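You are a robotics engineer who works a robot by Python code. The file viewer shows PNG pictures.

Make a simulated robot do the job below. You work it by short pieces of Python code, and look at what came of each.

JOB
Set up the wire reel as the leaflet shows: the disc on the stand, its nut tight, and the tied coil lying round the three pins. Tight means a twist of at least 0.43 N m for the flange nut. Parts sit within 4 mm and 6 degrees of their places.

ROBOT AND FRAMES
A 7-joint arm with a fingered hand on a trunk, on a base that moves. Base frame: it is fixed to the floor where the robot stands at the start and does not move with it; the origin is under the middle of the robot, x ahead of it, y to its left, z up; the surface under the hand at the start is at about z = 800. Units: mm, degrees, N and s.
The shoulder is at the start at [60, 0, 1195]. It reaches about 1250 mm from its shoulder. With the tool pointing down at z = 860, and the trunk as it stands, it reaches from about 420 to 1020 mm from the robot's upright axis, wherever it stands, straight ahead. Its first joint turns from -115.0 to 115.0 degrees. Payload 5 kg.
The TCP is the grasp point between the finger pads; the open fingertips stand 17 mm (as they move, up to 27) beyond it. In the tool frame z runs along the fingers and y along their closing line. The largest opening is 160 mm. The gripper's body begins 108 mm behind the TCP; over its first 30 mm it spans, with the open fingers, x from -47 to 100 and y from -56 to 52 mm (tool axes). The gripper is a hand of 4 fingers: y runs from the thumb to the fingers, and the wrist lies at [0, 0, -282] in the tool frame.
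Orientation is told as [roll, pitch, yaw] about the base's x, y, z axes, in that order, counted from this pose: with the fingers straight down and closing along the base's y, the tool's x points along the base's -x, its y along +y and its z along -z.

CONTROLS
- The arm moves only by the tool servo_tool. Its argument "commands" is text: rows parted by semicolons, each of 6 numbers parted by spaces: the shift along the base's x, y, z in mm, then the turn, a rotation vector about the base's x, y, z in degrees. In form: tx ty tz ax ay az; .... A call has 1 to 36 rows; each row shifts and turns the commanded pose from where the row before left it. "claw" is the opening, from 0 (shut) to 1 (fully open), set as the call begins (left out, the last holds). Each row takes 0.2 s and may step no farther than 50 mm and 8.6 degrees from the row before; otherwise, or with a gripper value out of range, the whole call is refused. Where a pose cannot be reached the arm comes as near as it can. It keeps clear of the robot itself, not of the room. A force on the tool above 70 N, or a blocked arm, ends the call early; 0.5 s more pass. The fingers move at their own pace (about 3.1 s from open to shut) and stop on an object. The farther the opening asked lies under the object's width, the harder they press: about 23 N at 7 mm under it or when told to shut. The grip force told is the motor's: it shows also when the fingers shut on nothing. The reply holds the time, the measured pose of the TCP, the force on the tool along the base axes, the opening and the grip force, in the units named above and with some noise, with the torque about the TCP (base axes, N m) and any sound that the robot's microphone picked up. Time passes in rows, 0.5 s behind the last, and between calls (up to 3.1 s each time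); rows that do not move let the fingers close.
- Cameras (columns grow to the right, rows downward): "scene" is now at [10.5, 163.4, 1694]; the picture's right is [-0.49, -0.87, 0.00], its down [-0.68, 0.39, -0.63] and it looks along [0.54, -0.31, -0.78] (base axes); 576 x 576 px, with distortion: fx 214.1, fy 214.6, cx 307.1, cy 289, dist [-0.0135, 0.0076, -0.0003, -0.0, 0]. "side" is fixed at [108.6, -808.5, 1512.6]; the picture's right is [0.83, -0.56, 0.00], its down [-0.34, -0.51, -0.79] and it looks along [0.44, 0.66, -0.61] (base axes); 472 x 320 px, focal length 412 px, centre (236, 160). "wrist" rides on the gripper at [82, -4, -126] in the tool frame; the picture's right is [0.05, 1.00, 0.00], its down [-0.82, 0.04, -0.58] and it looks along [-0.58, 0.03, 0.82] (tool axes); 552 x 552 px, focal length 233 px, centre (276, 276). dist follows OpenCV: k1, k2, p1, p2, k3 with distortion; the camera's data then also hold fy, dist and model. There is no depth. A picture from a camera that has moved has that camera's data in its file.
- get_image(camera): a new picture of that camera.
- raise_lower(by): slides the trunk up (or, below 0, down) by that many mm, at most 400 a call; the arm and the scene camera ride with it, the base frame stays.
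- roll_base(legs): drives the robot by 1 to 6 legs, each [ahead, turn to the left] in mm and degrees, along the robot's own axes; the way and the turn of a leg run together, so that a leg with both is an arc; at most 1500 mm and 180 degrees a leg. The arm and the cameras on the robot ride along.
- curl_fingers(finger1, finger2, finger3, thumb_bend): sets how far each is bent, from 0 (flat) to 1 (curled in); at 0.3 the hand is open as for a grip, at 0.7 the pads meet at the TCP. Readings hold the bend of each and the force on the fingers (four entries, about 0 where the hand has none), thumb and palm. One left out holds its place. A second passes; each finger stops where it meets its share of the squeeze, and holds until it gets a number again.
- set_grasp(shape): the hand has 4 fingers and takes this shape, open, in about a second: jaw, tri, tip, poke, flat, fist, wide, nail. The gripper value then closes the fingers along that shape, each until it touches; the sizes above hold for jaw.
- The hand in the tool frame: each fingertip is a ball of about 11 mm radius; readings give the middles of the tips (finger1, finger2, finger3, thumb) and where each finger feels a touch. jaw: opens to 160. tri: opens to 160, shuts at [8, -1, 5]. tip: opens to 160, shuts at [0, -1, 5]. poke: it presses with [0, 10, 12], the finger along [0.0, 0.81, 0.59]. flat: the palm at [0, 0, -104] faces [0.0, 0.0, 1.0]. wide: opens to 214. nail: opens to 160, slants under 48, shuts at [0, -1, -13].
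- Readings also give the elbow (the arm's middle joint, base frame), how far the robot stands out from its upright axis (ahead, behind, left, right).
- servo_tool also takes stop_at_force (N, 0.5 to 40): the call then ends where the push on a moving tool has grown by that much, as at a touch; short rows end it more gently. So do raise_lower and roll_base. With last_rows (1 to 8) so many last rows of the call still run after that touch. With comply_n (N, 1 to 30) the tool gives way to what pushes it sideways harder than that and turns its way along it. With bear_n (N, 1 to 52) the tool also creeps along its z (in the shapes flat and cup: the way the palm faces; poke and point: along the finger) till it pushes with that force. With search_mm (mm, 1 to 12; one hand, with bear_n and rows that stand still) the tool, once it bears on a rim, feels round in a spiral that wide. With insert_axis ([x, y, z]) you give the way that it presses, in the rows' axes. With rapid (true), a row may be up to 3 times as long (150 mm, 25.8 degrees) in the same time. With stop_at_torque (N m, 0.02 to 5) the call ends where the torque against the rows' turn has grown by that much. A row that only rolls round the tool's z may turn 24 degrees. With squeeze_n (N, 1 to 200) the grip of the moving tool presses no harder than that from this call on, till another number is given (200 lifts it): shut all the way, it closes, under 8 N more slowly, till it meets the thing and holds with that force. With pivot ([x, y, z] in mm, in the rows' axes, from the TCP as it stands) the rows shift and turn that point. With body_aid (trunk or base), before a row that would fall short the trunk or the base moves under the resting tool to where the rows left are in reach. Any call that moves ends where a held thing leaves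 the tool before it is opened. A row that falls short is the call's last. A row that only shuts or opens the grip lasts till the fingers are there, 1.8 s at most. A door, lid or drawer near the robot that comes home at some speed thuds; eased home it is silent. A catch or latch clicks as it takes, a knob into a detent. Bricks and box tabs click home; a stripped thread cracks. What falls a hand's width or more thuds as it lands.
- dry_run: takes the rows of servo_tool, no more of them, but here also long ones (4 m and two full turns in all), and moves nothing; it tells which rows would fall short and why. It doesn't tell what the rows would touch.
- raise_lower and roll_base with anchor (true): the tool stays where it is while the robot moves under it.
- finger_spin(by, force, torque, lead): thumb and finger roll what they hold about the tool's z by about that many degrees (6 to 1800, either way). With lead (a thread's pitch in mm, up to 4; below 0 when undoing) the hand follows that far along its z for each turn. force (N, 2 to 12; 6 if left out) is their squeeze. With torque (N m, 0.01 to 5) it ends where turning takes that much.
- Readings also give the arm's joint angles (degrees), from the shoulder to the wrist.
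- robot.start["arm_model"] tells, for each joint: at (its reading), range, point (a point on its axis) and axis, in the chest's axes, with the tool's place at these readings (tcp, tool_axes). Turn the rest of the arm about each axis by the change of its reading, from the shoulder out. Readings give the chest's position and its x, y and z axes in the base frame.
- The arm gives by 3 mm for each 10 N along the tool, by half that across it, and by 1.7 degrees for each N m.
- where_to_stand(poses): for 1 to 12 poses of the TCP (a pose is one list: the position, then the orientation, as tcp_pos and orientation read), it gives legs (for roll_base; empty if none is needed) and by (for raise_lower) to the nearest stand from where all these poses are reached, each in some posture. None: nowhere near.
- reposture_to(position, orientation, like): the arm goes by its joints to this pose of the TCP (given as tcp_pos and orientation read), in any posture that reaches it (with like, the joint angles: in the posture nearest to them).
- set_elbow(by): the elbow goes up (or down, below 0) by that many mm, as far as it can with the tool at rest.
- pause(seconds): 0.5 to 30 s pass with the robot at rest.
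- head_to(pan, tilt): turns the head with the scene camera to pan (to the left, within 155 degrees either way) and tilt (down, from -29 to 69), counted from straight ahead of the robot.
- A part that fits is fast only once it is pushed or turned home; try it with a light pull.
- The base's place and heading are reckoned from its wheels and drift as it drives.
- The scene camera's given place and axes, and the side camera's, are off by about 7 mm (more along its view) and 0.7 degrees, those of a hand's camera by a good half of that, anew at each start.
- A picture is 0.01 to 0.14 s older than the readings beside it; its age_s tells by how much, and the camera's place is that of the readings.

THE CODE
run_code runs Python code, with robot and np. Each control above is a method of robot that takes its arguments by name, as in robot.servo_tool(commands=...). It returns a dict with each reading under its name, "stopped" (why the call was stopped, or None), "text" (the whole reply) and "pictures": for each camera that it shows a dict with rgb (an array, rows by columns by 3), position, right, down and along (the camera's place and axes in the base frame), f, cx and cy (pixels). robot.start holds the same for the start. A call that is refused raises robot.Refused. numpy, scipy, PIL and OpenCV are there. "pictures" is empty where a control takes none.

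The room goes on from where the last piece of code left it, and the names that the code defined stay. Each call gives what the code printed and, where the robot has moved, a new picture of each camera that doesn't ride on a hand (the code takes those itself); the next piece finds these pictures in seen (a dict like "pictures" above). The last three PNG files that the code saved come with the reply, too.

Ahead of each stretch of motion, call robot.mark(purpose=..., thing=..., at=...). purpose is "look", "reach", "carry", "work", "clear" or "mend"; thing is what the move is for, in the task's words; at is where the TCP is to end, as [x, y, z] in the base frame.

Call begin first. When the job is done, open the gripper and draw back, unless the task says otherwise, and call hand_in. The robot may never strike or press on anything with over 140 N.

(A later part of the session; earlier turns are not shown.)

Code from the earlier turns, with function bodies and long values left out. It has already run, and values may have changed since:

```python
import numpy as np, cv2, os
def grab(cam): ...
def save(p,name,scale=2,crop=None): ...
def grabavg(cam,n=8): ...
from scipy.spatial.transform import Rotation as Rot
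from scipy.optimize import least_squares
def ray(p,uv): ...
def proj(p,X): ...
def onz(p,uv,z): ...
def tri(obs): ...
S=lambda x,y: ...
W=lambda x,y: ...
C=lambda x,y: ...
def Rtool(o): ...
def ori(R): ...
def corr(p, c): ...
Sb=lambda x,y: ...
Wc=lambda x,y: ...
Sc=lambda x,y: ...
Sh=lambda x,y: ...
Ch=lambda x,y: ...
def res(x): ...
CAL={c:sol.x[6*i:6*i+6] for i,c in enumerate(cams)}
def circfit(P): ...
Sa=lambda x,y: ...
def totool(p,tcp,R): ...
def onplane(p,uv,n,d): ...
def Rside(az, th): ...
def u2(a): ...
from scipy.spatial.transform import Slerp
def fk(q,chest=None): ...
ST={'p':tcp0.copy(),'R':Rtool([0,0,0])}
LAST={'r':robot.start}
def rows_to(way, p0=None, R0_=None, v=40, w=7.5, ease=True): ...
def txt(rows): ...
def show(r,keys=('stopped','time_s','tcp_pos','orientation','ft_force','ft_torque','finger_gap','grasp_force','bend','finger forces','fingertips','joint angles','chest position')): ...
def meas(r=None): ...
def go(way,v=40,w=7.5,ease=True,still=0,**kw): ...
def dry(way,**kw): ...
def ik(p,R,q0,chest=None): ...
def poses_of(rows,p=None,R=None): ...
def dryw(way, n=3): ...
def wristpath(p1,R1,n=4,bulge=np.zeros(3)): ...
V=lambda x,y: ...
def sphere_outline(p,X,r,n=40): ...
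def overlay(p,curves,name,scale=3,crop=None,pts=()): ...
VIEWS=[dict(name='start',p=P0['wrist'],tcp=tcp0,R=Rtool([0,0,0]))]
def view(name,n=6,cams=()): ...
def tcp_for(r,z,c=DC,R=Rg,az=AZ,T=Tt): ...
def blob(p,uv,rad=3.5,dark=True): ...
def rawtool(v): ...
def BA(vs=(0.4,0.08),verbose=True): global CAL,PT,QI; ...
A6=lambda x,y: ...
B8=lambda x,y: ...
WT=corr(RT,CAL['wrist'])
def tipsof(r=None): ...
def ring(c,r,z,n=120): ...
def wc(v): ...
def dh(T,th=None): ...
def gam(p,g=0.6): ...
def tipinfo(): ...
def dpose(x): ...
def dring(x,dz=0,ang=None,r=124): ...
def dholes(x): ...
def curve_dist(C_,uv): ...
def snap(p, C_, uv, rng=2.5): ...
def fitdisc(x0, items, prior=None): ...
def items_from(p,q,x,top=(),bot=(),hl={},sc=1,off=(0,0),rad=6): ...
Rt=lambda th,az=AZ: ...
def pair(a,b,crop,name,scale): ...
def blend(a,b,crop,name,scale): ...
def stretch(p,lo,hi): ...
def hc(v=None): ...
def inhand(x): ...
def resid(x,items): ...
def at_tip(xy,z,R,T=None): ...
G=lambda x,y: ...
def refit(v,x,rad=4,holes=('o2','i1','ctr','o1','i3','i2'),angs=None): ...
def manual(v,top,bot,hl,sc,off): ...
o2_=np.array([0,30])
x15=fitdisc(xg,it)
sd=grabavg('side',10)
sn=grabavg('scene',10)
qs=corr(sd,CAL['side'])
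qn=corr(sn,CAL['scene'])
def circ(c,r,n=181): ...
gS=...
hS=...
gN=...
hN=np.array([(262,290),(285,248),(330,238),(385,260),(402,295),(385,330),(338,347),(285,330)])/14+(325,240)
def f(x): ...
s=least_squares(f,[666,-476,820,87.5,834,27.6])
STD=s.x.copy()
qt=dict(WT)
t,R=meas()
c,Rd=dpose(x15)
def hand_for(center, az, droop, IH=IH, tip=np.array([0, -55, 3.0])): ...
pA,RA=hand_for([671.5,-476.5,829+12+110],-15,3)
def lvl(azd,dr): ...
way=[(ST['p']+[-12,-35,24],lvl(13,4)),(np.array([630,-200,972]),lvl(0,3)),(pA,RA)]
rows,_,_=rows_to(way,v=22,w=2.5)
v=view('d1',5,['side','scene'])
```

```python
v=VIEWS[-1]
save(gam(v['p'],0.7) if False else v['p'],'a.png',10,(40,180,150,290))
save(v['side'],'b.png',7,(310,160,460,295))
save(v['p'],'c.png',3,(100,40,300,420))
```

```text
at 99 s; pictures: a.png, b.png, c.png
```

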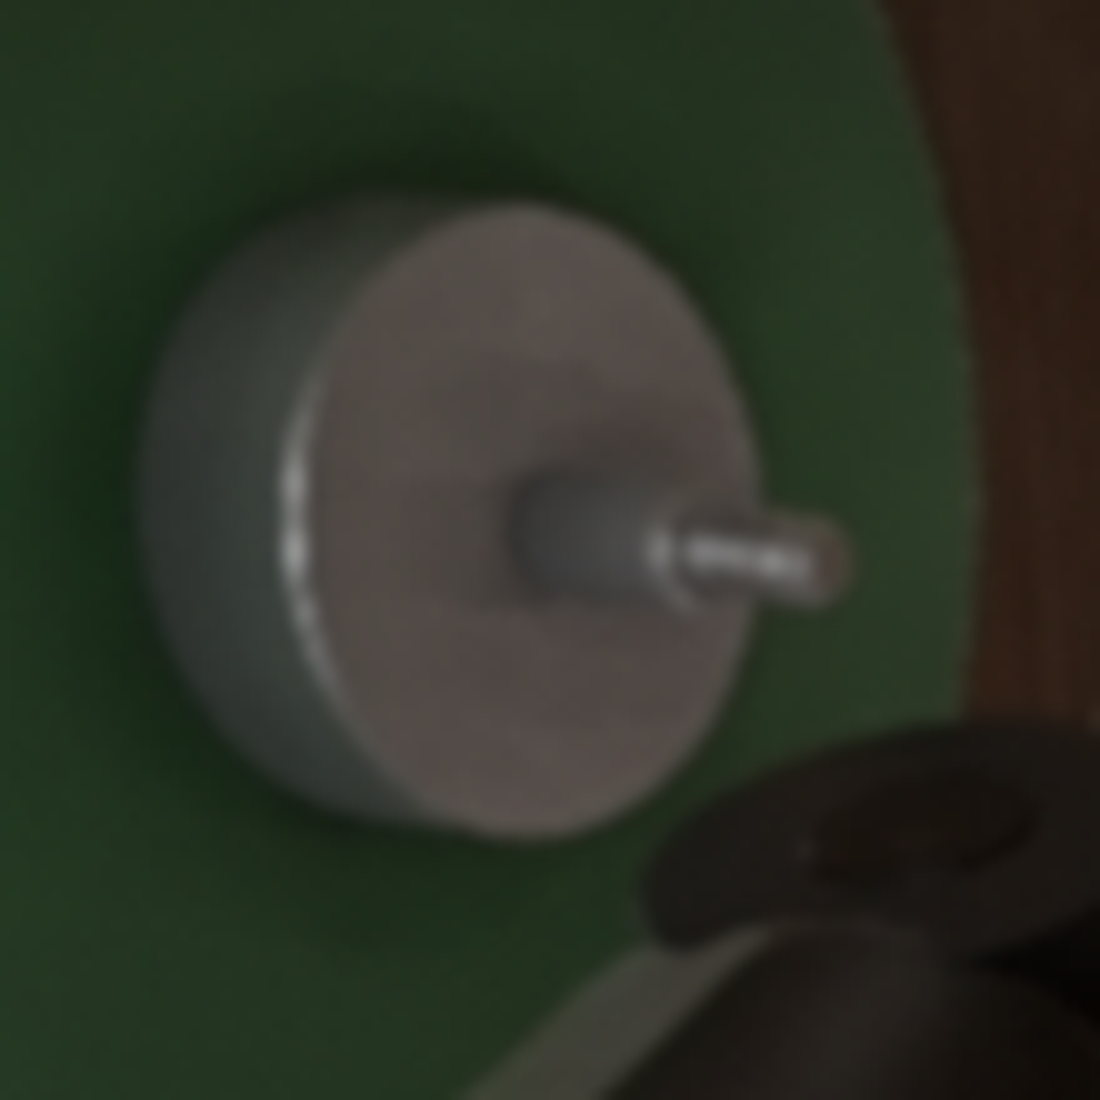

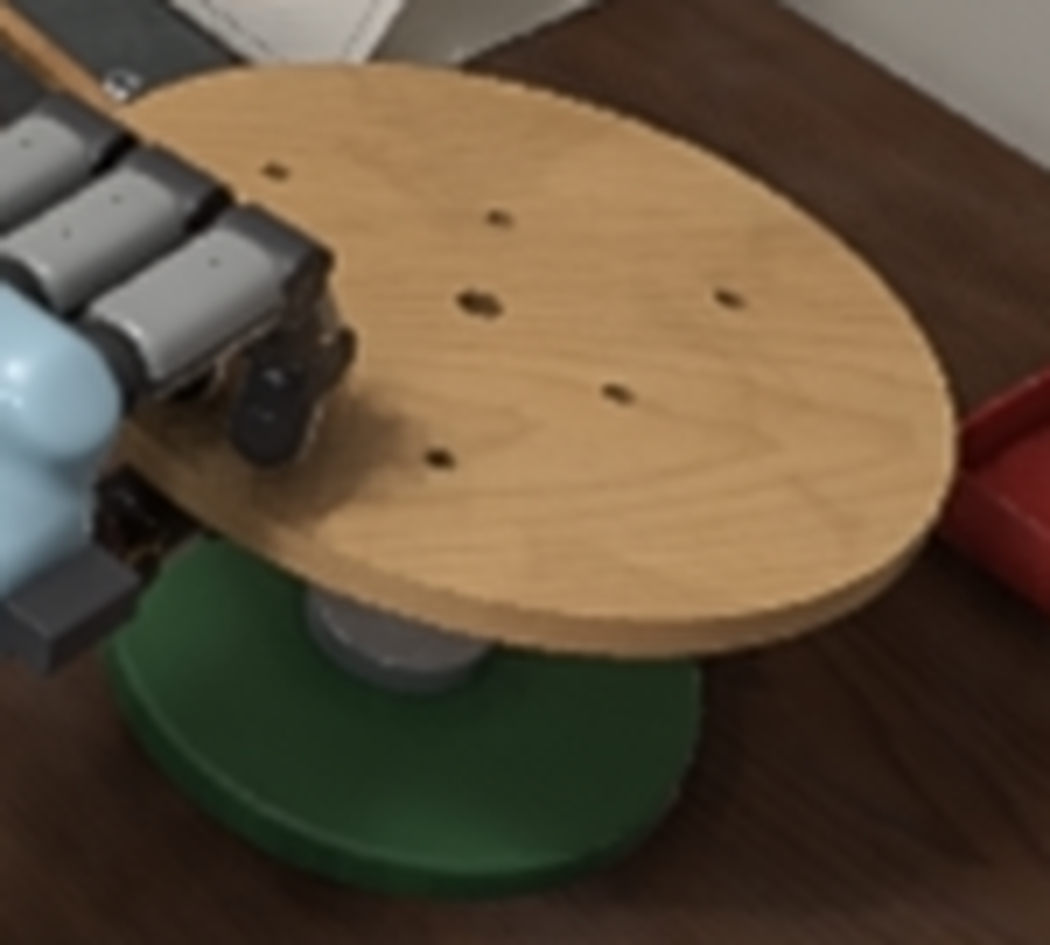

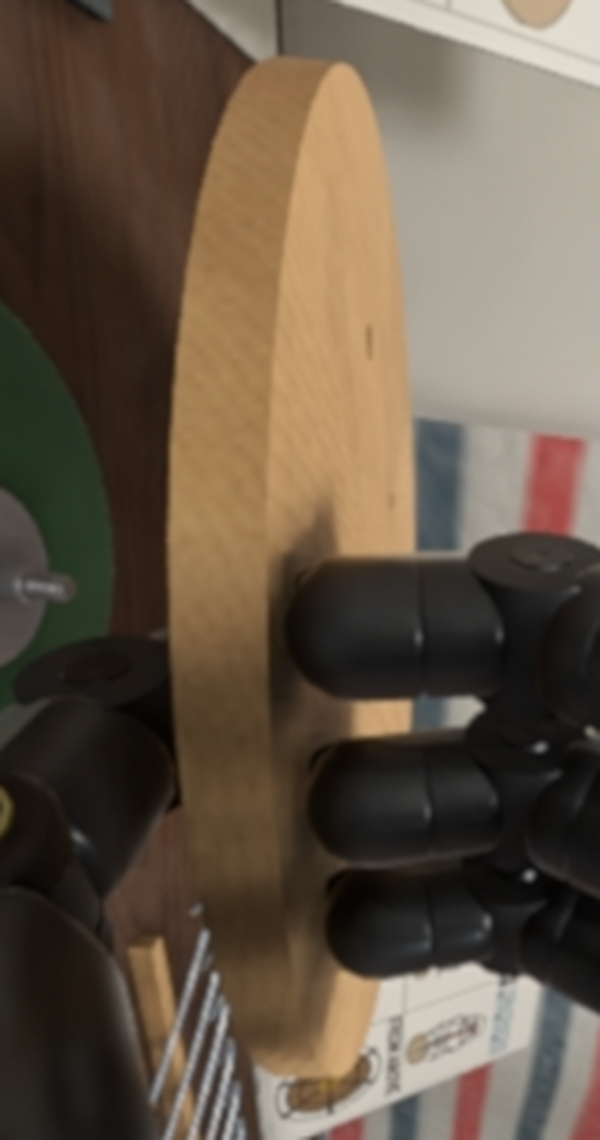

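```python
v=VIEWS[-1]; qw=hc(v); qs=corr(v['side'],CAL['side']); qn=corr(v['scene'],CAL['scene'])
def snapl(p,Cv,U,rng=2.0): return [snap(p,Cv,np.array(u,float),rng) for u in U]
# first guess of the disc
itw=[(qw,'top',np.array(u)/3+(100,40),0.6) for u in [(268,560),(272,380),(290,170),(315,85),(340,63),(362,90),(392,220),(413,420),(414,520),(272,780),(378,1010)]]+\
    [(qw,'bot',np.array(u)/3+(100,40),0.6) for u in [(168,560),(175,370),(200,190),(240,85),(178,760),(203,910),(240,1025)]]+[(qw,'o2',blob(v['p'],np.array((369,341))/3+(100,40),4),0.5)]
hs={'o2':(276,172),'i3':(499,217),'ctr':(479,303),'o3':(729,298),'i2':(617,393),'o1':(439,459)}
its=[(qs,k,blob(v['side'],np.array(u)/7+(310,160),3.5 if k!='ctr' else 4.5),0.2) for k,u in hs.items()]+\
    [(qs,'top',np.array(u)/7+(310,160),0.4) for u in [(140,100),(250,66),(400,65),(560,97),(720,160),(860,260),(945,380),(955,450),(900,555),(780,608),(640,620),(480,600),(330,555)]]
xg=np.array([671,-470,950,0,3,-25.])
xw=fitdisc(xg,itw); inhand(xw)
xs=fitdisc(xg,its); inhand(xs)
xb=fitdisc(xg,itw+its); inhand(xb)
# stand from the wrist camera
hW=np.array([(292,500),(320,360),(400,245),(520,200),(640,250),(730,390),(758,490),(740,660),(660,785),(540,841),(430,805),(330,670)])/10+(40,180)
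hWb=np.array([(138,500),(165,350),(240,245),(165,640),(250,775)])/10+(40,180)
gW=np.array([(20,217),(100,226),(170,257),(230,315),(265,390),(276,460),(30,657)])/2
def f(x):
    r=[]
    for q,U,z,R,s in((qw,gW,x[2],x[3],.5),(qw,hW,x[4],x[5],.3),(qw,hWb,x[2],x[5],.5),(qs,gS,x[2],x[3],.3),(qs,hS,x[4],x[5],.3)):
        Cv=proj(q,circ([x[0],x[1],z],R)); r+=[curve_dist(Cv,u)/s for u in U]
    r+=list((proj(qw,np.array([x[0],x[1],x[6]]))-(np.array([820,560])/10+(40,180)))/0.4)
    r+=list((proj(qw,np.array([x[0],x[1],x[7]]))-(np.array([697,549])/10+(40,180)))/0.7)
    return np.array(r)
s=least_squares(f,np.r_[STD,853,841]); print(s.x, np.sqrt(np.mean(s.fun**2))); print(s.fun.round(1))
STW=s.x.copy()
```

```text
disc [ 669.77 -473.17  950.34   -3.24    5.61  -25.53] rms 0.79 sd [0.76 0.27 0.33 0.13 0.16 2.51]
tips in disc frame: r [114.63 108.36 106.13  71.25] z [ 11.33  11.95  11.41 -20.89]
droop 5.82 roll 2.84 centre in tool [-21.63 -39.24  72.31]
disc [ 665.67 -476.29  955.53   -2.9     5.65  -26.22] rms 0.85 sd [2.46 1.33 2.38 0.23 0.28 0.25]
tips in disc frame: r [111.85 104.36 101.15  67.66] z [  6.4    7.2    6.83 -25.62]
droop 5.83 roll 2.5 centre in tool [-24.76 -34.43  67.78]
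disc [ 670.95 -473.19  950.12   -3.15    5.37  -26.29] rms 1.15 sd [0.43 0.24 0.33 0.15 0.09 0.23]
tips in disc frame: r [115.69 109.5  107.26  72.49] z [ 11.81  12.48  11.97 -20.52]
droop 5.58 roll 2.77 centre in tool [-21.72 -39.41  73.49]
[ 669.6  -477.    817.44   89.93  830.23   27.95  853.8   842.78] 2.2987267567236898
[ 8.6 -2.5 -3.4 -1.8 -2.  -0.7  3.9 -0.4  0.2  1.6  2.2 -0.2 -2.8 -1.  -0.1  0.5  2.6  0.7 -2.4 -2.5 -2.5 -2.1 -1.6  1.6 -1.6 -0.1  1.1 -0.6 -3.5
 -4.1  0.2  0.9 -0.3 -2.5 -1.9 -1.3 -4.  -5.  -1.5 -0.1  1.1  2.1  3.2  1.6  0.6  0.1  0.4 -1.   0.  -0.1  0.1 -0.6]
at 99 s; pictures: none, as the robot has not moved
```

```python
def edgepts(p,q,P3,rng=1.5,step=3,mask=None):
    Cv=proj(q,P3); out=[]
    for i in range(0,len(Cv)-1,step):
        u=Cv[i]
        if not(5<u[0]<p['rgb'].shape[1]-5 and 5<u[1]<p['rgb'].shape[0]-5): continue
        if mask is not None and not mask(u,P3[i]): continue
        out.append(snap(p,Cv,u,rng))
    return out
def joint(vs,x0s,st0,extra_stand):
    pass
gW2=gW[1:6]
sc_items=[]
# scene: disc top rim, away from the hand; stand from the earlier picture
cdisc=xb
nd=edgepts(v['scene'],qn,dring(xb),1.5,5,lambda u,P:P[0]>660 or P[1]>-400)
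overlay(v['scene'],[proj(qn,dring(xb))],'a.png',12,(320,220,400,290),nd)
def F(z,ret=False):
    x=z[:6]; st=z[6:14]; ds=z[14:17]; dn=z[17:20]; rw=z[20:23]; r=[]
    qs_=dict(qs); qs_['position']=qs['position']+ds
    qn_=dict(qn); qn_['position']=qn['position']+dn
    qw_=corr(qw,np.r_[0,0,0,rw]); M={id(qs):qs_,id(qw):qw_}
    H=dholes(x)
    for q,k,uv,s in itw+its:
        q=M[id(q)]
        if k in('top','bot'): r.append(curve_dist(proj(q,dring(x,0 if k=='top' else -12)),uv)/s)
        else: r+=list((proj(q,H[k])-uv)/s)
    for q,U,zz,R,s in((qw_,gW2,st[2],st[3],.7),(qw_,hW,st[4],st[5],.4),(qw_,hWb,st[2],st[5],.7),(qs_,gS,st[2],st[3],.4),(qs_,hS,st[4],st[5],.4),(qn_,gN,st[2],st[3],.4),(qn_,hN,st[4],st[5],.4)):
        Cv=proj(q,circ([st[0],st[1],zz],R)); r+=[curve_dist(Cv,u)/s for u in U]
    Cv=proj(qn_,dring(x)); r+=[curve_dist(Cv,u)/0.6 for u in nd]
    r+=list((proj(qw_,np.array([st[0],st[1],st[6]]))-(np.array([820,560])/10+(40,180)))/0.4)
    r+=list((proj(qw_,np.array([st[0],st[1],st[7]]))-(np.array([697,549])/10+(40,180)))/0.7)
    r+=list(ds/4)+list(dn/5)+list(rw/0.3)
    return np.array(r)
s=least_squares(F,np.r_[xb,STW,np.zeros(9)],loss='soft_l1'); Z1=s.x; print(Z1.round(2),np.sqrt(np.mean(s.fun**2)))
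Cov=np.linalg.inv(s.jac.T@s.jac); print('rel',Z1[:2]-Z1[6:8],'sd',[np.sqrt(Cov[i,i]+Cov[6+i,6+i]-2*Cov[i,6+i]) for i in(0,1)],'h',Z1[2]-12-Z1[10])
print(v['tcp'],ST['p'])
```

```text
[ 670.04 -473.22  951.23   -3.05    5.28  -26.28  670.33 -476.84  819.25   88.73  831.25   28.1   854.78  843.8     2.72    2.14   -2.57    4.39
   -5.44   -2.92   -0.09    0.22    0.31] 0.9152635834577846
rel [-0.29  3.61] sd [np.float64(0.6210303468057502), np.float64(0.32890492951322103)] h 107.98224237570184
[ 597.7 -454.1  991.3] [ 599.72 -454.    989.18]
at 99 s; pictures: a.png
```

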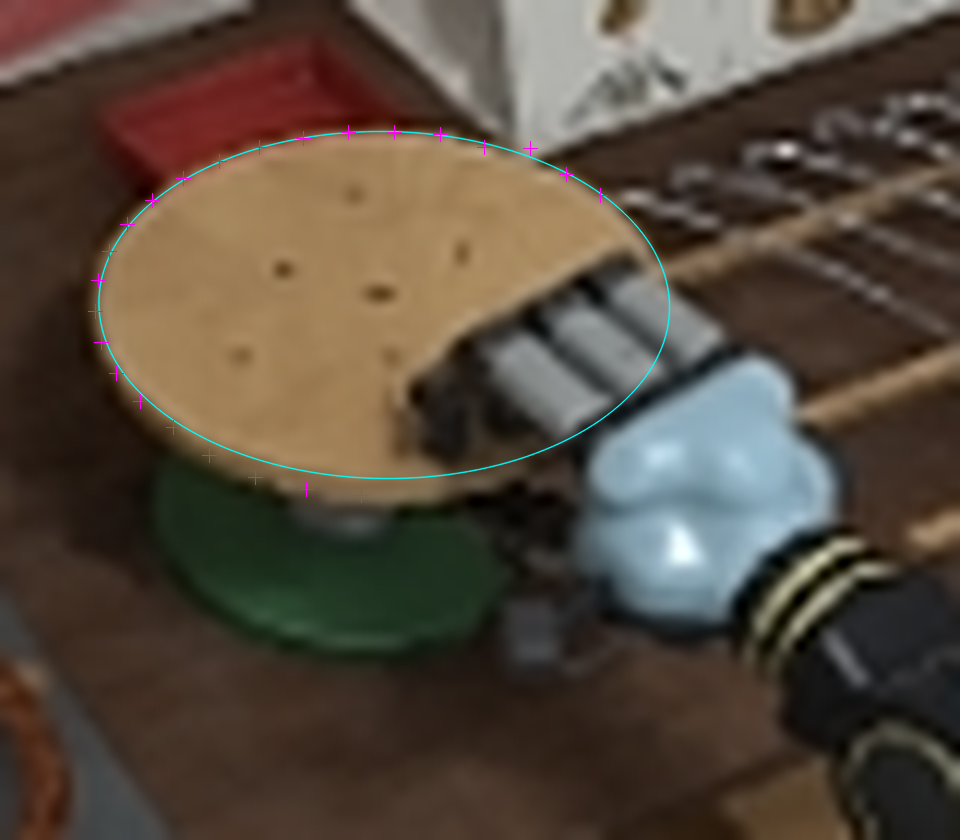

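```python
STD=Z1[6:14].copy(); x16=Z1[:6].copy()
t,R=meas(); c,Rd=dpose(x16); IH=dict(c=R.T@(c-12*Rd[:,2]-t), R=R.T@Rd)   # the hole's lower mouth
pB,RB=hand_for([STD[0],STD[1],862],-13,7.5,IH); print(pB,ori(RB),ori(R))
r=go([(pB+[1,0,-1.5],RB)],v=14,w=1.5,still=2)
v=view('d2',5,['side','scene']); save(v['p'],'a.png',2); save(v['side'],'b.png',7,(300,185,450,310)); save(v['scene'],'c.png',12,(315,230,395,300))
```

```text
[ 600.95 -461.84  917.96] [ 85.82   1.42 -85.66] [ 87.5  -3.5 -85.9]
stopped: None | time_s: 101.3 | tcp_pos: [601.8, -463.1, 917.4] | orientation: [86.2, 1.2, -85.6] | ft_force: [-0.2, 0.2, -2.7] | ft_torque: [0.08, 0.3, 0.0] | finger_gap: 41.8 | grasp_force: 9.0 | bend: [0.9, 0.91, 0.91, 0.37] | finger forces: [2.8, 2.3, 1.9, 0.0, 10.4, 0.1] | fingertips: [[29.8, -21.4, -29.2], [-0.2, -20.9, -33.0], [-30.3, -22.1, -34.1], [-0.2, -55.9, 3.2]] | joint angles: [86.0, 67.8, 27.8, 112.1, -79.3, -60.4, -1.0] | chest position: [-0.7, 0.3, 1196.0]
  extra {'mean force': [0.23, 0.08, -3.31], 'touch': [[36.0, -32.1, -22.9], [6.2, -33.2, -27.8], [-23.2, -32.7, -27.8], [-0.1, -46.4, 4.5]], "joints allow a turn about the tool's z of": [170.0, -180.0]}
at 101 s; pictures: scene, side, a.png, b.png, c.png
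```

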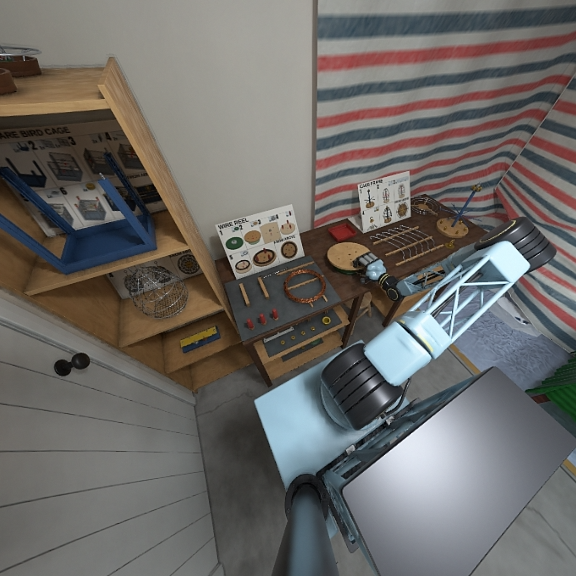

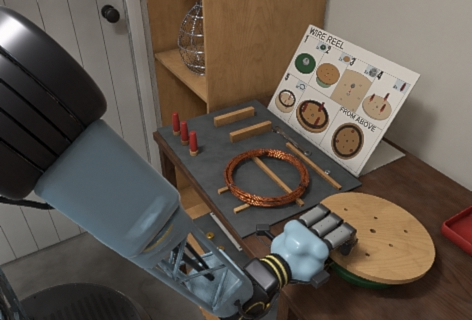

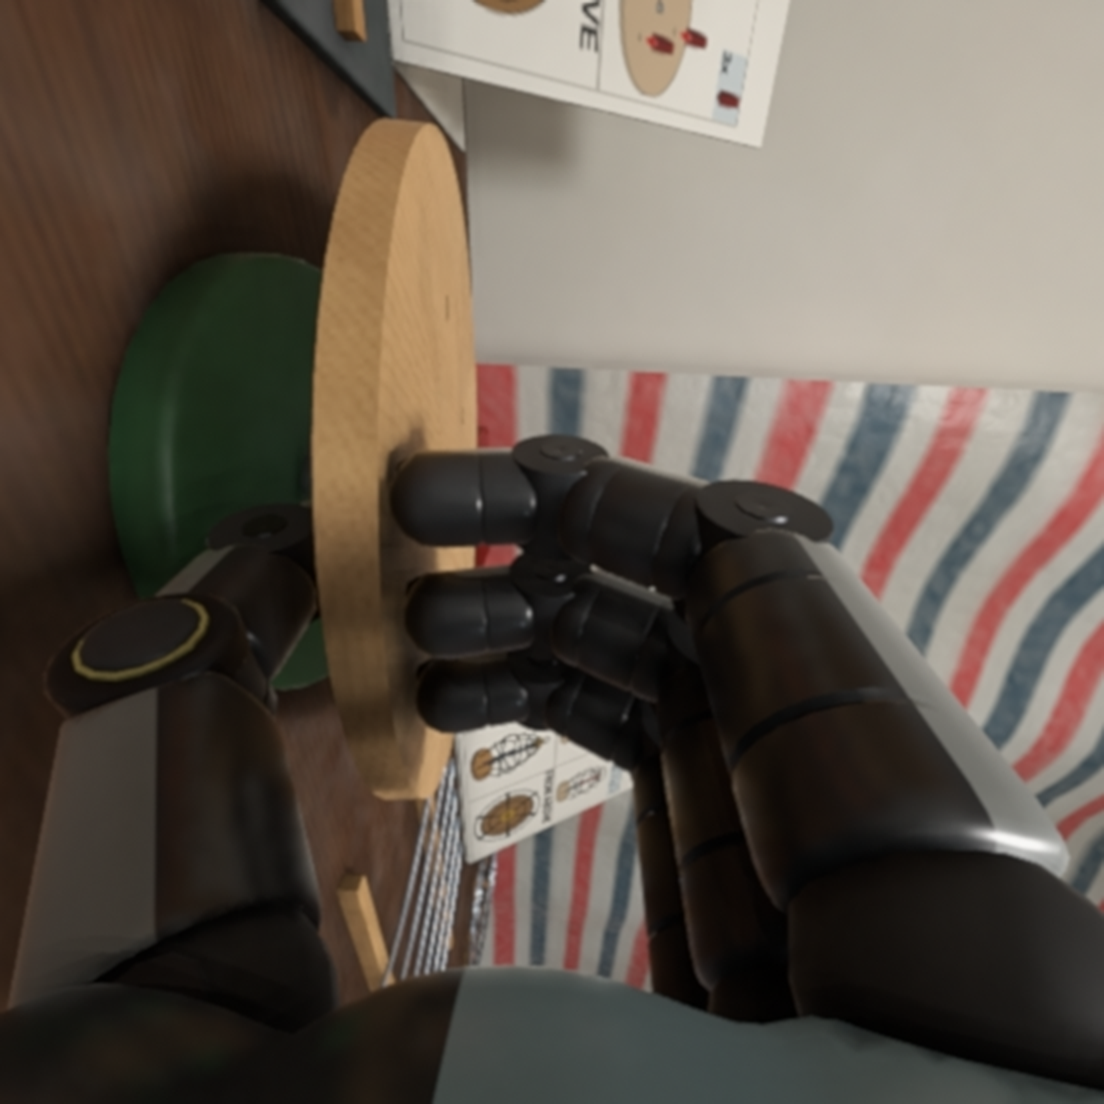

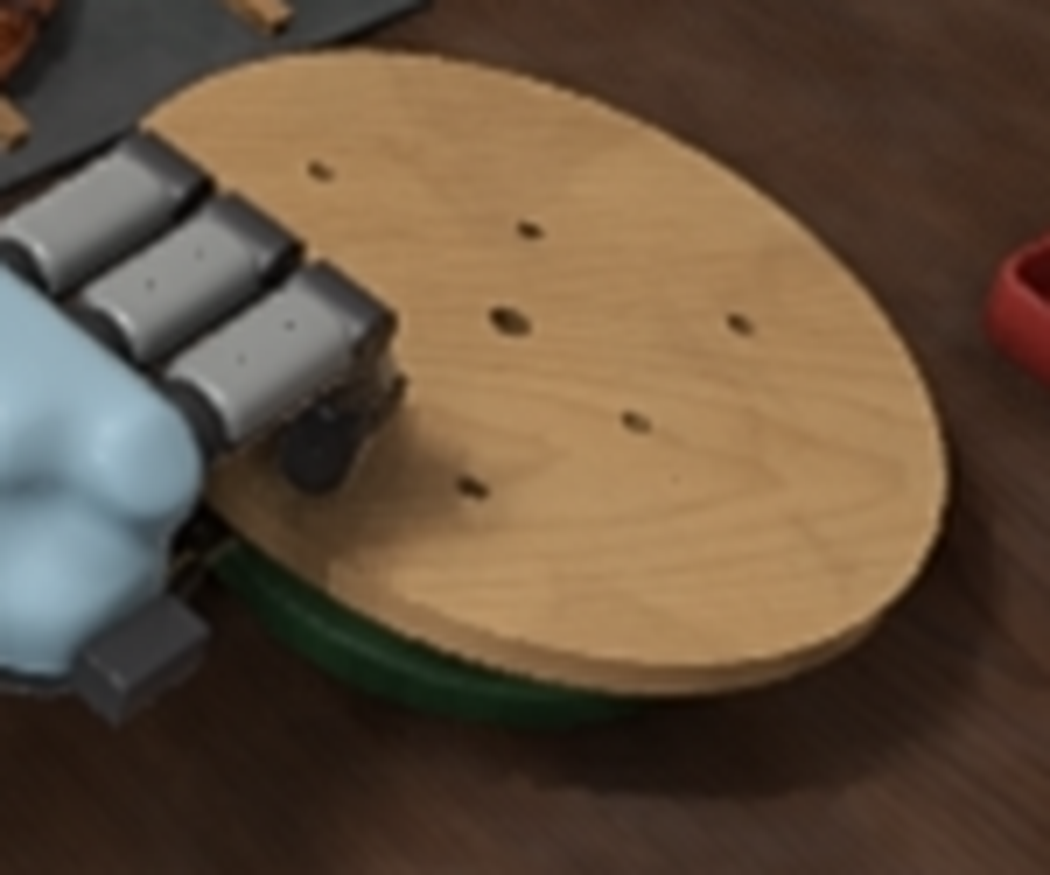

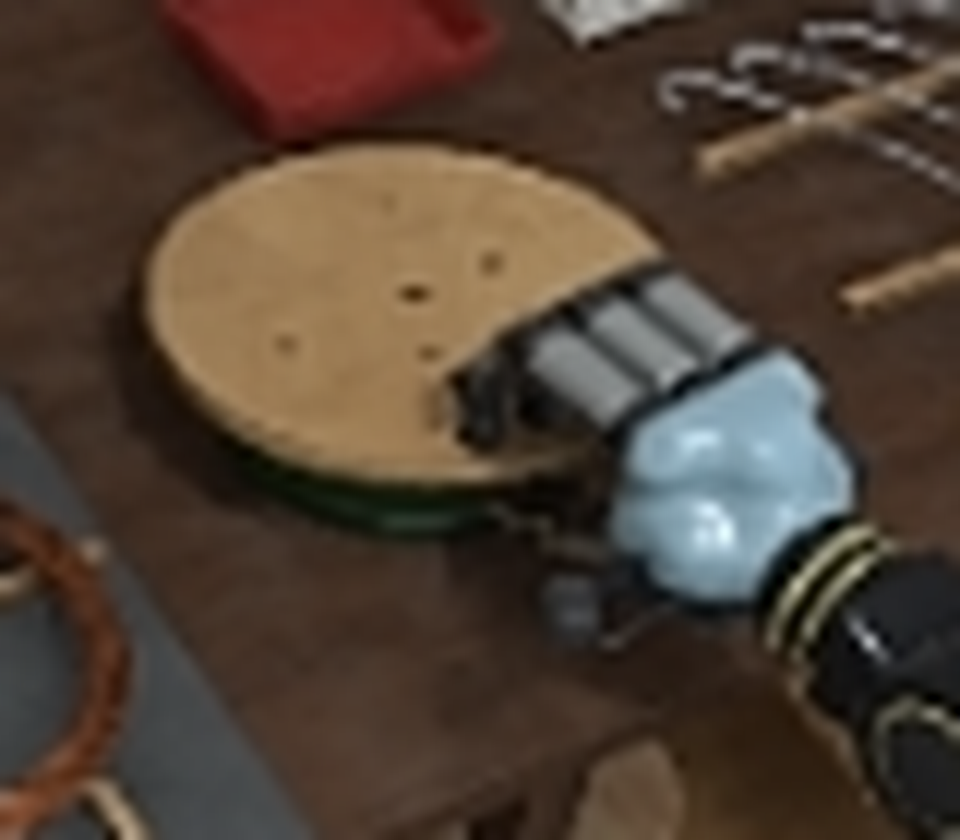

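```python
DS,DN,RW=Z1[14:17].copy(),Z1[17:20].copy(),Z1[20:23].copy()
def QS(p): q=corr(p,CAL['side']); q['position']=q['position']+DS; return q
def QN(p): q=corr(p,CAL['scene']); q['position']=q['position']+DN; return q
def QW(v): return corr(hc(v),np.r_[0,0,0,RW])
def x_from(c,Rd):
    n=Rd[:,2]; ax=np.cross([0,0,1],n); a=np.arcsin(np.linalg.norm(ax)); rv=ax/np.linalg.norm(ax)*a
    Y=Rot.from_rotvec(-rv).as_matrix()@Rd; return np.r_[c,np.degrees(rv[:2]),np.degrees(np.arctan2(Y[1,0],Y[0,0]))]
v=VIEWS[-1]; t,R=meas(); Rd=R@IH['R']; xp=x_from(t+R@IH['c']+12*Rd[:,2],Rd); print('pred',xp,'mouth',t+R@IH['c'])
def side_items(p,x,holes,mask):
    q=QS(p); H=dholes(x)
    return [(q,k,blob(p,proj(q,H[k]),3.5 if k!='ctr' else 4.5),0.2) for k in holes]+[(q,'top',u,0.3) for u in edgepts(p,q,dring(x),1.5,4,mask)]
def scene_items(p,x,mask):
    q=QN(p); return [(q,'top',u,0.5) for u in edgepts(p,q,dring(x),1.2,4,mask)]
a=side_items(v['side'],xp,['ctr','o1','o2','o3','i2','i3'],lambda u,P:(P[0]-670)*0.86+(P[1]+477)*0.51>-10)
b=scene_items(v['scene'],xp,lambda u,P:(P[0]-670)*0.72-(P[1]+477)*0.69>-15 and P[0]>620)
pr=np.array([50,50,1,1,1,10.])
xa=fitdisc(xp,a,pr); xb=fitdisc(xp,a+b,np.array([50,50,50,5,5,10.]))
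for x in(xa,xb): c,Rd=dpose(x); print('mouth',c-12*Rd[:,2],'stud',STD[:2])
print(np.mean([VIEWS[-2]['scene']['position']],0),v['scene']['position'],sn['position'])
qw=QW(v); overlay(v['p'],[proj(qw,circ([*STD[:2],STD[2]],STD[3])),proj(qw,circ([*STD[:2],804],STD[3])),proj(qw,circ([*STD[:2],STD[2]],STD[5]))],'a.png',4,(30,100,230,380))
```

```text
pred [ 673.02 -478.53  873.88    1.49    6.92  -25.75] mouth [ 671.58 -478.22  861.97]
disc [ 671.87 -476.94  875.38    1.65    7.13  -26.12] rms 0.72 sd [1.14 0.68 1.22 0.18 0.19 0.21]
disc [ 671.11 -477.38  876.25    1.61    7.17  -26.14] rms 0.59 sd [0.73 0.44 0.76 0.17 0.18 0.21]
mouth [ 670.38 -476.6   863.47] stud [ 670.33 -476.84]
mouth [ 669.61 -477.04  864.35] stud [ 670.33 -476.84]
[  10.8  162.8 1696.1] [  10.6  162.8 1695.1] [  10.6  163.  1696.7]
at 101 s; pictures: a.png
```

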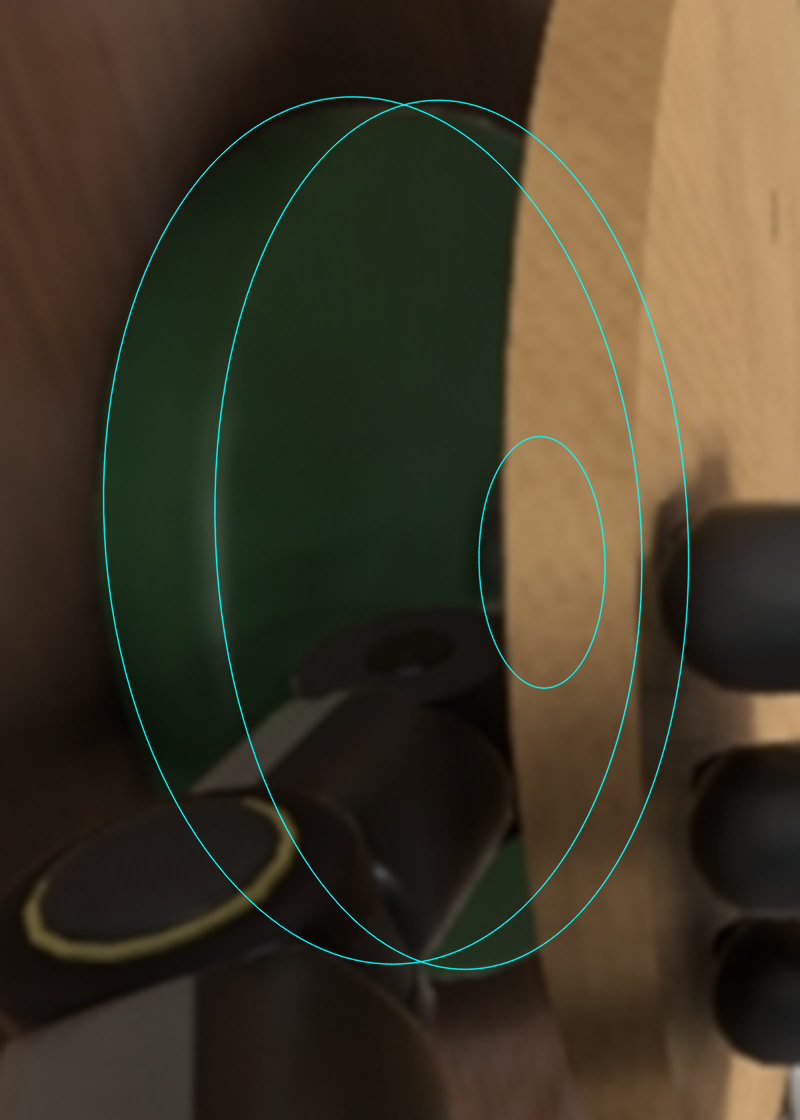

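```python
r=go([(ST['p']+[0,0,-21],None)],v=2.2,ease=False,stop_at_force=2.2,still=0)
tipinfo()
v=view('d3',5,['side','scene']); save(v['p'],'a.png',2); save(v['side'],'b.png',7,(300,190,450,315))
```

```text
stopped: stopped in row 10: the force on the tool changed by as much as was asked; the commanded pose now lies on the row's line, as far along as the tool got | time_s: 104.0 | tcp_pos: [600.6, -461.4, 899.2] | orientation: [86.3, 1.4, -85.5] | ft_force: [-1.0, -0.7, -1.8] | ft_torque: [-0.01, 0.23, -0.02] | finger_gap: 41.5 | grasp_force: 8.7 | bend: [0.89, 0.89, 0.89, 0.38] | finger forces: [4.1, 2.3, 0.4, 0.0, 9.7, 0.1] | fingertips: [[29.8, -21.4, -29.2], [-0.2, -20.9, -29.4], [-30.1, -20.2, -28.2], [-0.2, -55.9, 3.2]] | joint angles: [85.8, 69.8, 27.3, 110.9, -79.7, -60.9, -1.6] | chest position: [-0.6, 0.2, 1195.9]
  extra {'touch': [[25.8, -32.1, -23.2], [-5.9, -31.3, -23.1], [-35.9, -31.2, -22.8], [0.4, -46.5, 3.6]], "joints allow a turn about the tool's z of": [170.0, -200.0], 'stopped in row 10': "the force on the tool changed by as much as was asked; the commanded pose now lies on the row's line, as far along as the tool got"}
tips world [[567.8, -433.6, 880.5], [570.0, -463.5, 880.2], [573.6, -493.3, 880.1], [600.1, -460.3, 843.2]] r [556.05 583.72 611.01 571.99]
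at 104 s; pictures: scene, side, a.png, b.png
```

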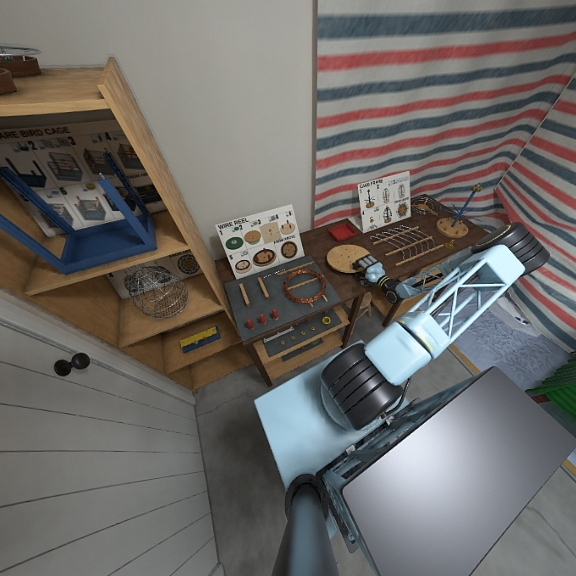

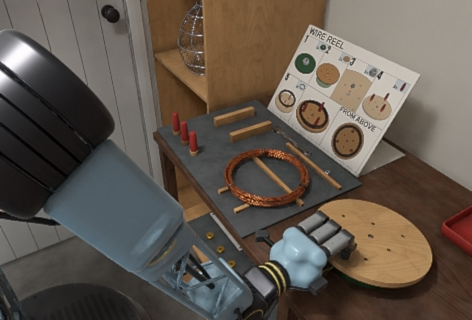

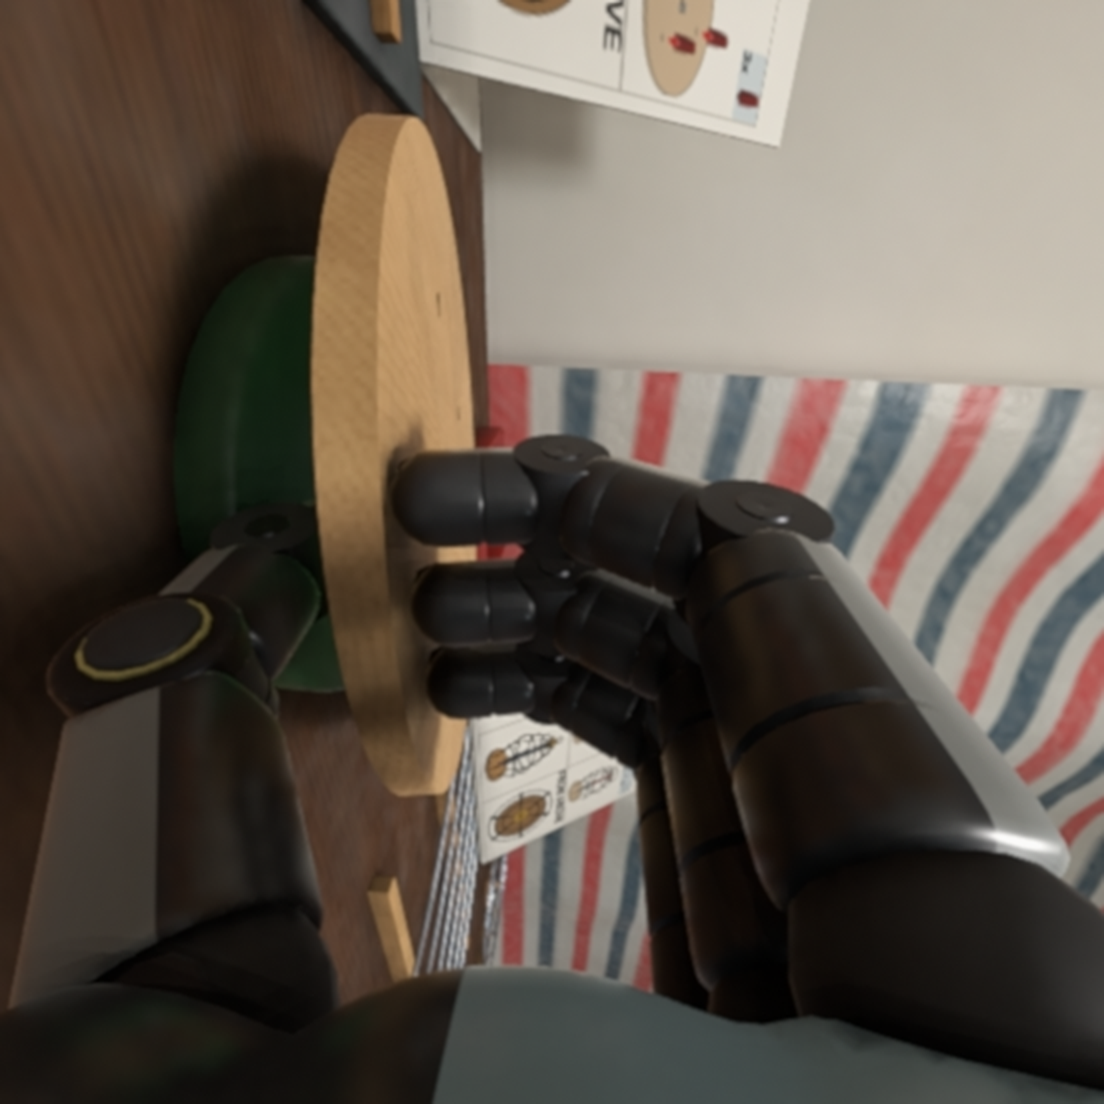

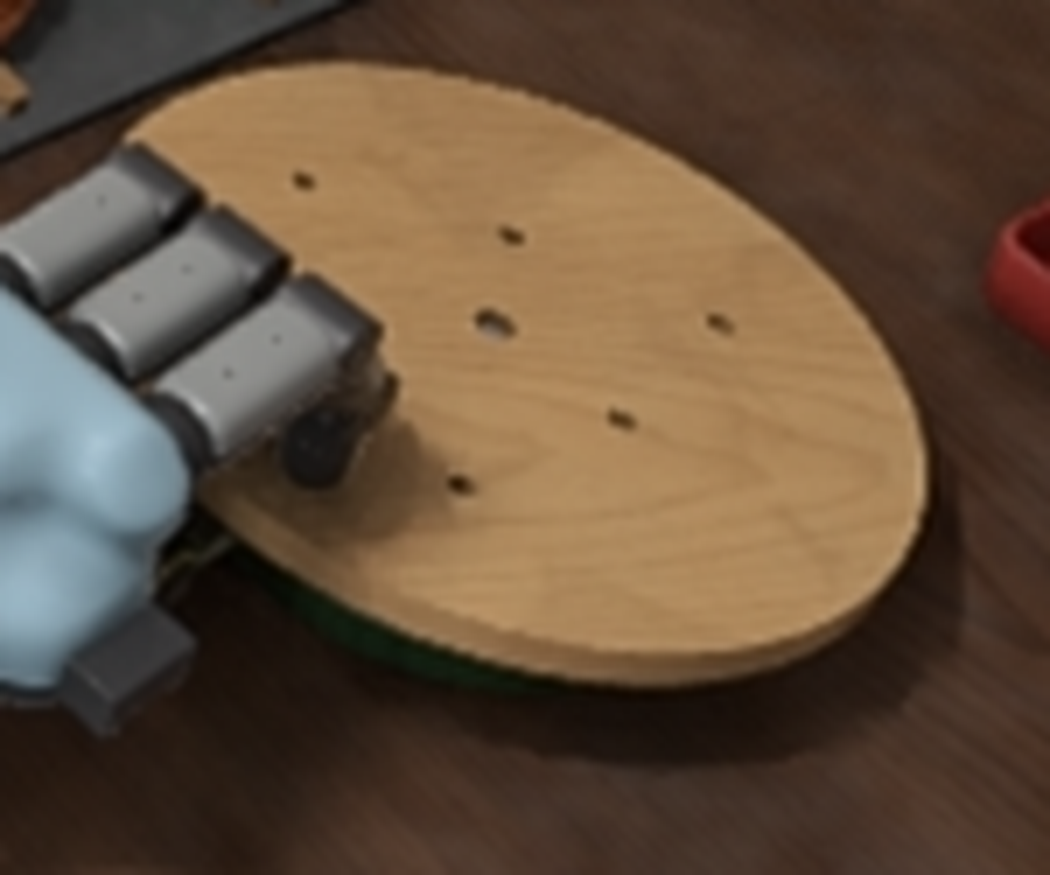

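```python
AZ=4.5; hv=np.array([np.cos(np.radians(AZ)),np.sin(np.radians(AZ)),0]); DC=STD[:2]
T3=np.array([0,-56.5,3.6]); tip0=ST['p']+ST['R']@T3; print(tip0)
way=[]
for back,z,th in((3,841.5,5),(10,838,8),(22,834,12),(38,823.5,15),(78,822.5,16)):
    Rr=Rt(th,AZ); way.append((at_tip(tip0[:2]-hv[:2]*back,z,Rr,T3),Rr))
print([w[0].round(1) for w in way])
robot.mark(purpose='clear',thing='disc',at=[float(a) for a in way[-1][0]])
rowsA=np.zeros((3,6)); rowsB,pe,Re_=rows_to(way,v=4.2,w=1.2); rows=np.r_[rowsA,rowsB]; print(len(rows))
r=robot.servo_tool(commands=txt(rows),claw=0.55,stop_at_force=7); LAST['r']=r
if r['stopped']: ST['p'],ST['R']=meas(r)
else: ST['p'],ST['R']=pe,Re_
show(r); tipinfo()
v=view('d4',5,['side','scene']); save(v['p'],'a.png',2); save(v['side'],'b.png',7,(290,190,440,315))
```

```text
[ 600.44 -460.03  842.6 ]
[array([ 598.8, -460.2,  898.1]), array([ 594.8, -460.5,  894.5]), array([ 586.7, -461.1,  890. ]), array([ 573.7, -462.1,  879. ]), array([ 534.8, -465.2,  877.8])]
26
stopped: stopped in row 1: the force on the tool changed by as much as was asked; the commanded pose now lies on the row's line, as far along as the tool got | time_s: 105.4 | tcp_pos: [602.1, -461.1, 904.5] | orientation: [86.3, 1.4, -85.5] | ft_force: [2.0, -0.2, 8.7] | ft_torque: [0.02, -0.23, 0.01] | finger_gap: 78.0 | grasp_force: 0.1 | bend: [0.75, 0.75, 0.74, 0.37] | finger forces: [0.1, 0.1, 0.0, 0.1, 11.5, 0.0] | fingertips: [[30.4, 4.5, -5.8], [0.0, 5.0, -6.1], [-30.0, 5.6, -5.3], [0.4, -73.1, 7.9]] | joint angles: [85.7, 69.3, 27.4, 111.2, -79.6, -60.8, -1.4] | chest position: [-1.0, 0.6, 1196.0]
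  extra {'touch': [None, None, None, [0.3, -86.0, 8.5]], "joints allow a turn about the tool's z of": [170.0, -200.0], 'stopped in row 1': "the force on the tool changed by as much as was asked; the commanded pose now lies on the row's line, as far along as the tool got"}
tips world [[594.2, -431.4, 910.1], [596.4, -461.7, 909.9], [599.6, -491.5, 909.7], [605.1, -458.7, 831.1]] r [88.65 75.51 72.29 67.73]
at 107 s; pictures: scene, side, a.png, b.png
```

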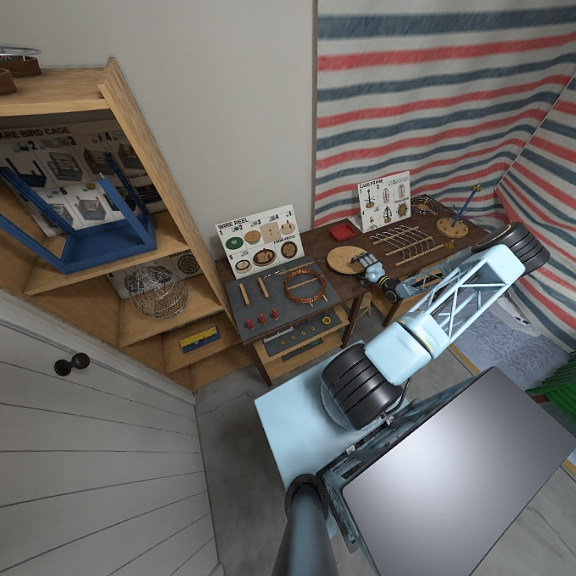

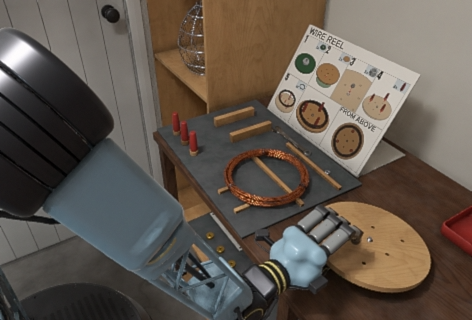

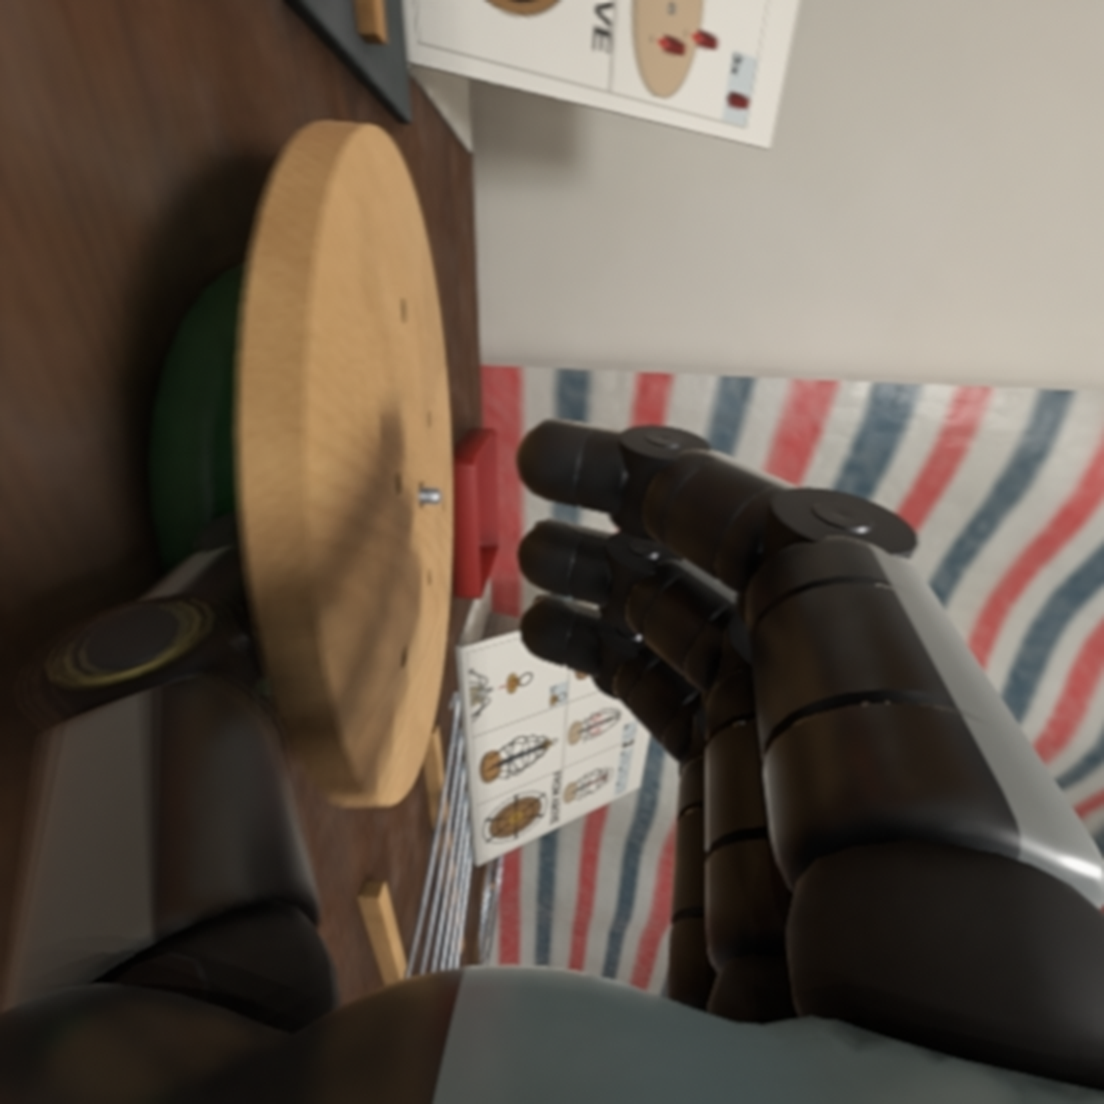

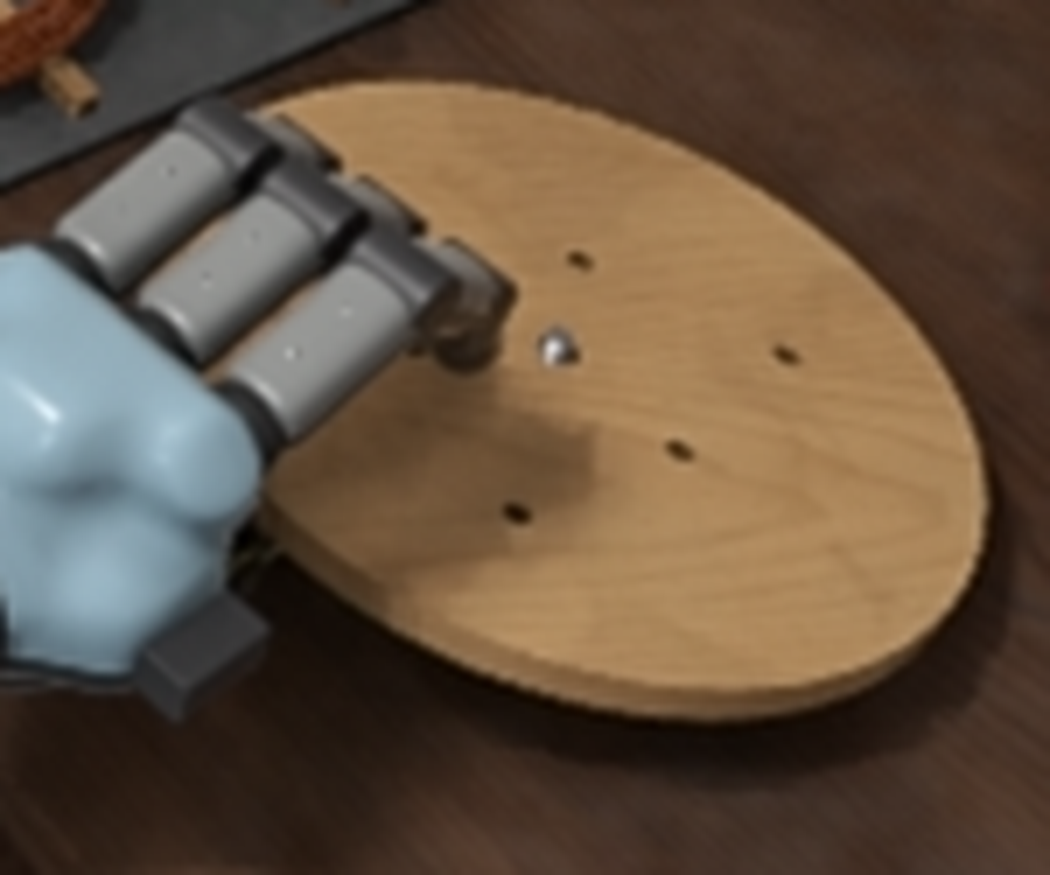

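```python
r=robot.get_image(camera='wrist'); print(r['text'][:900])
p=r['pictures']['wrist']; save(gam(p,0.6) if isinstance(gam(p,0.6),dict) else p,'a.png',3,(0,100,300,450))
```

```text
taken
at 109 s; pictures: a.png
```

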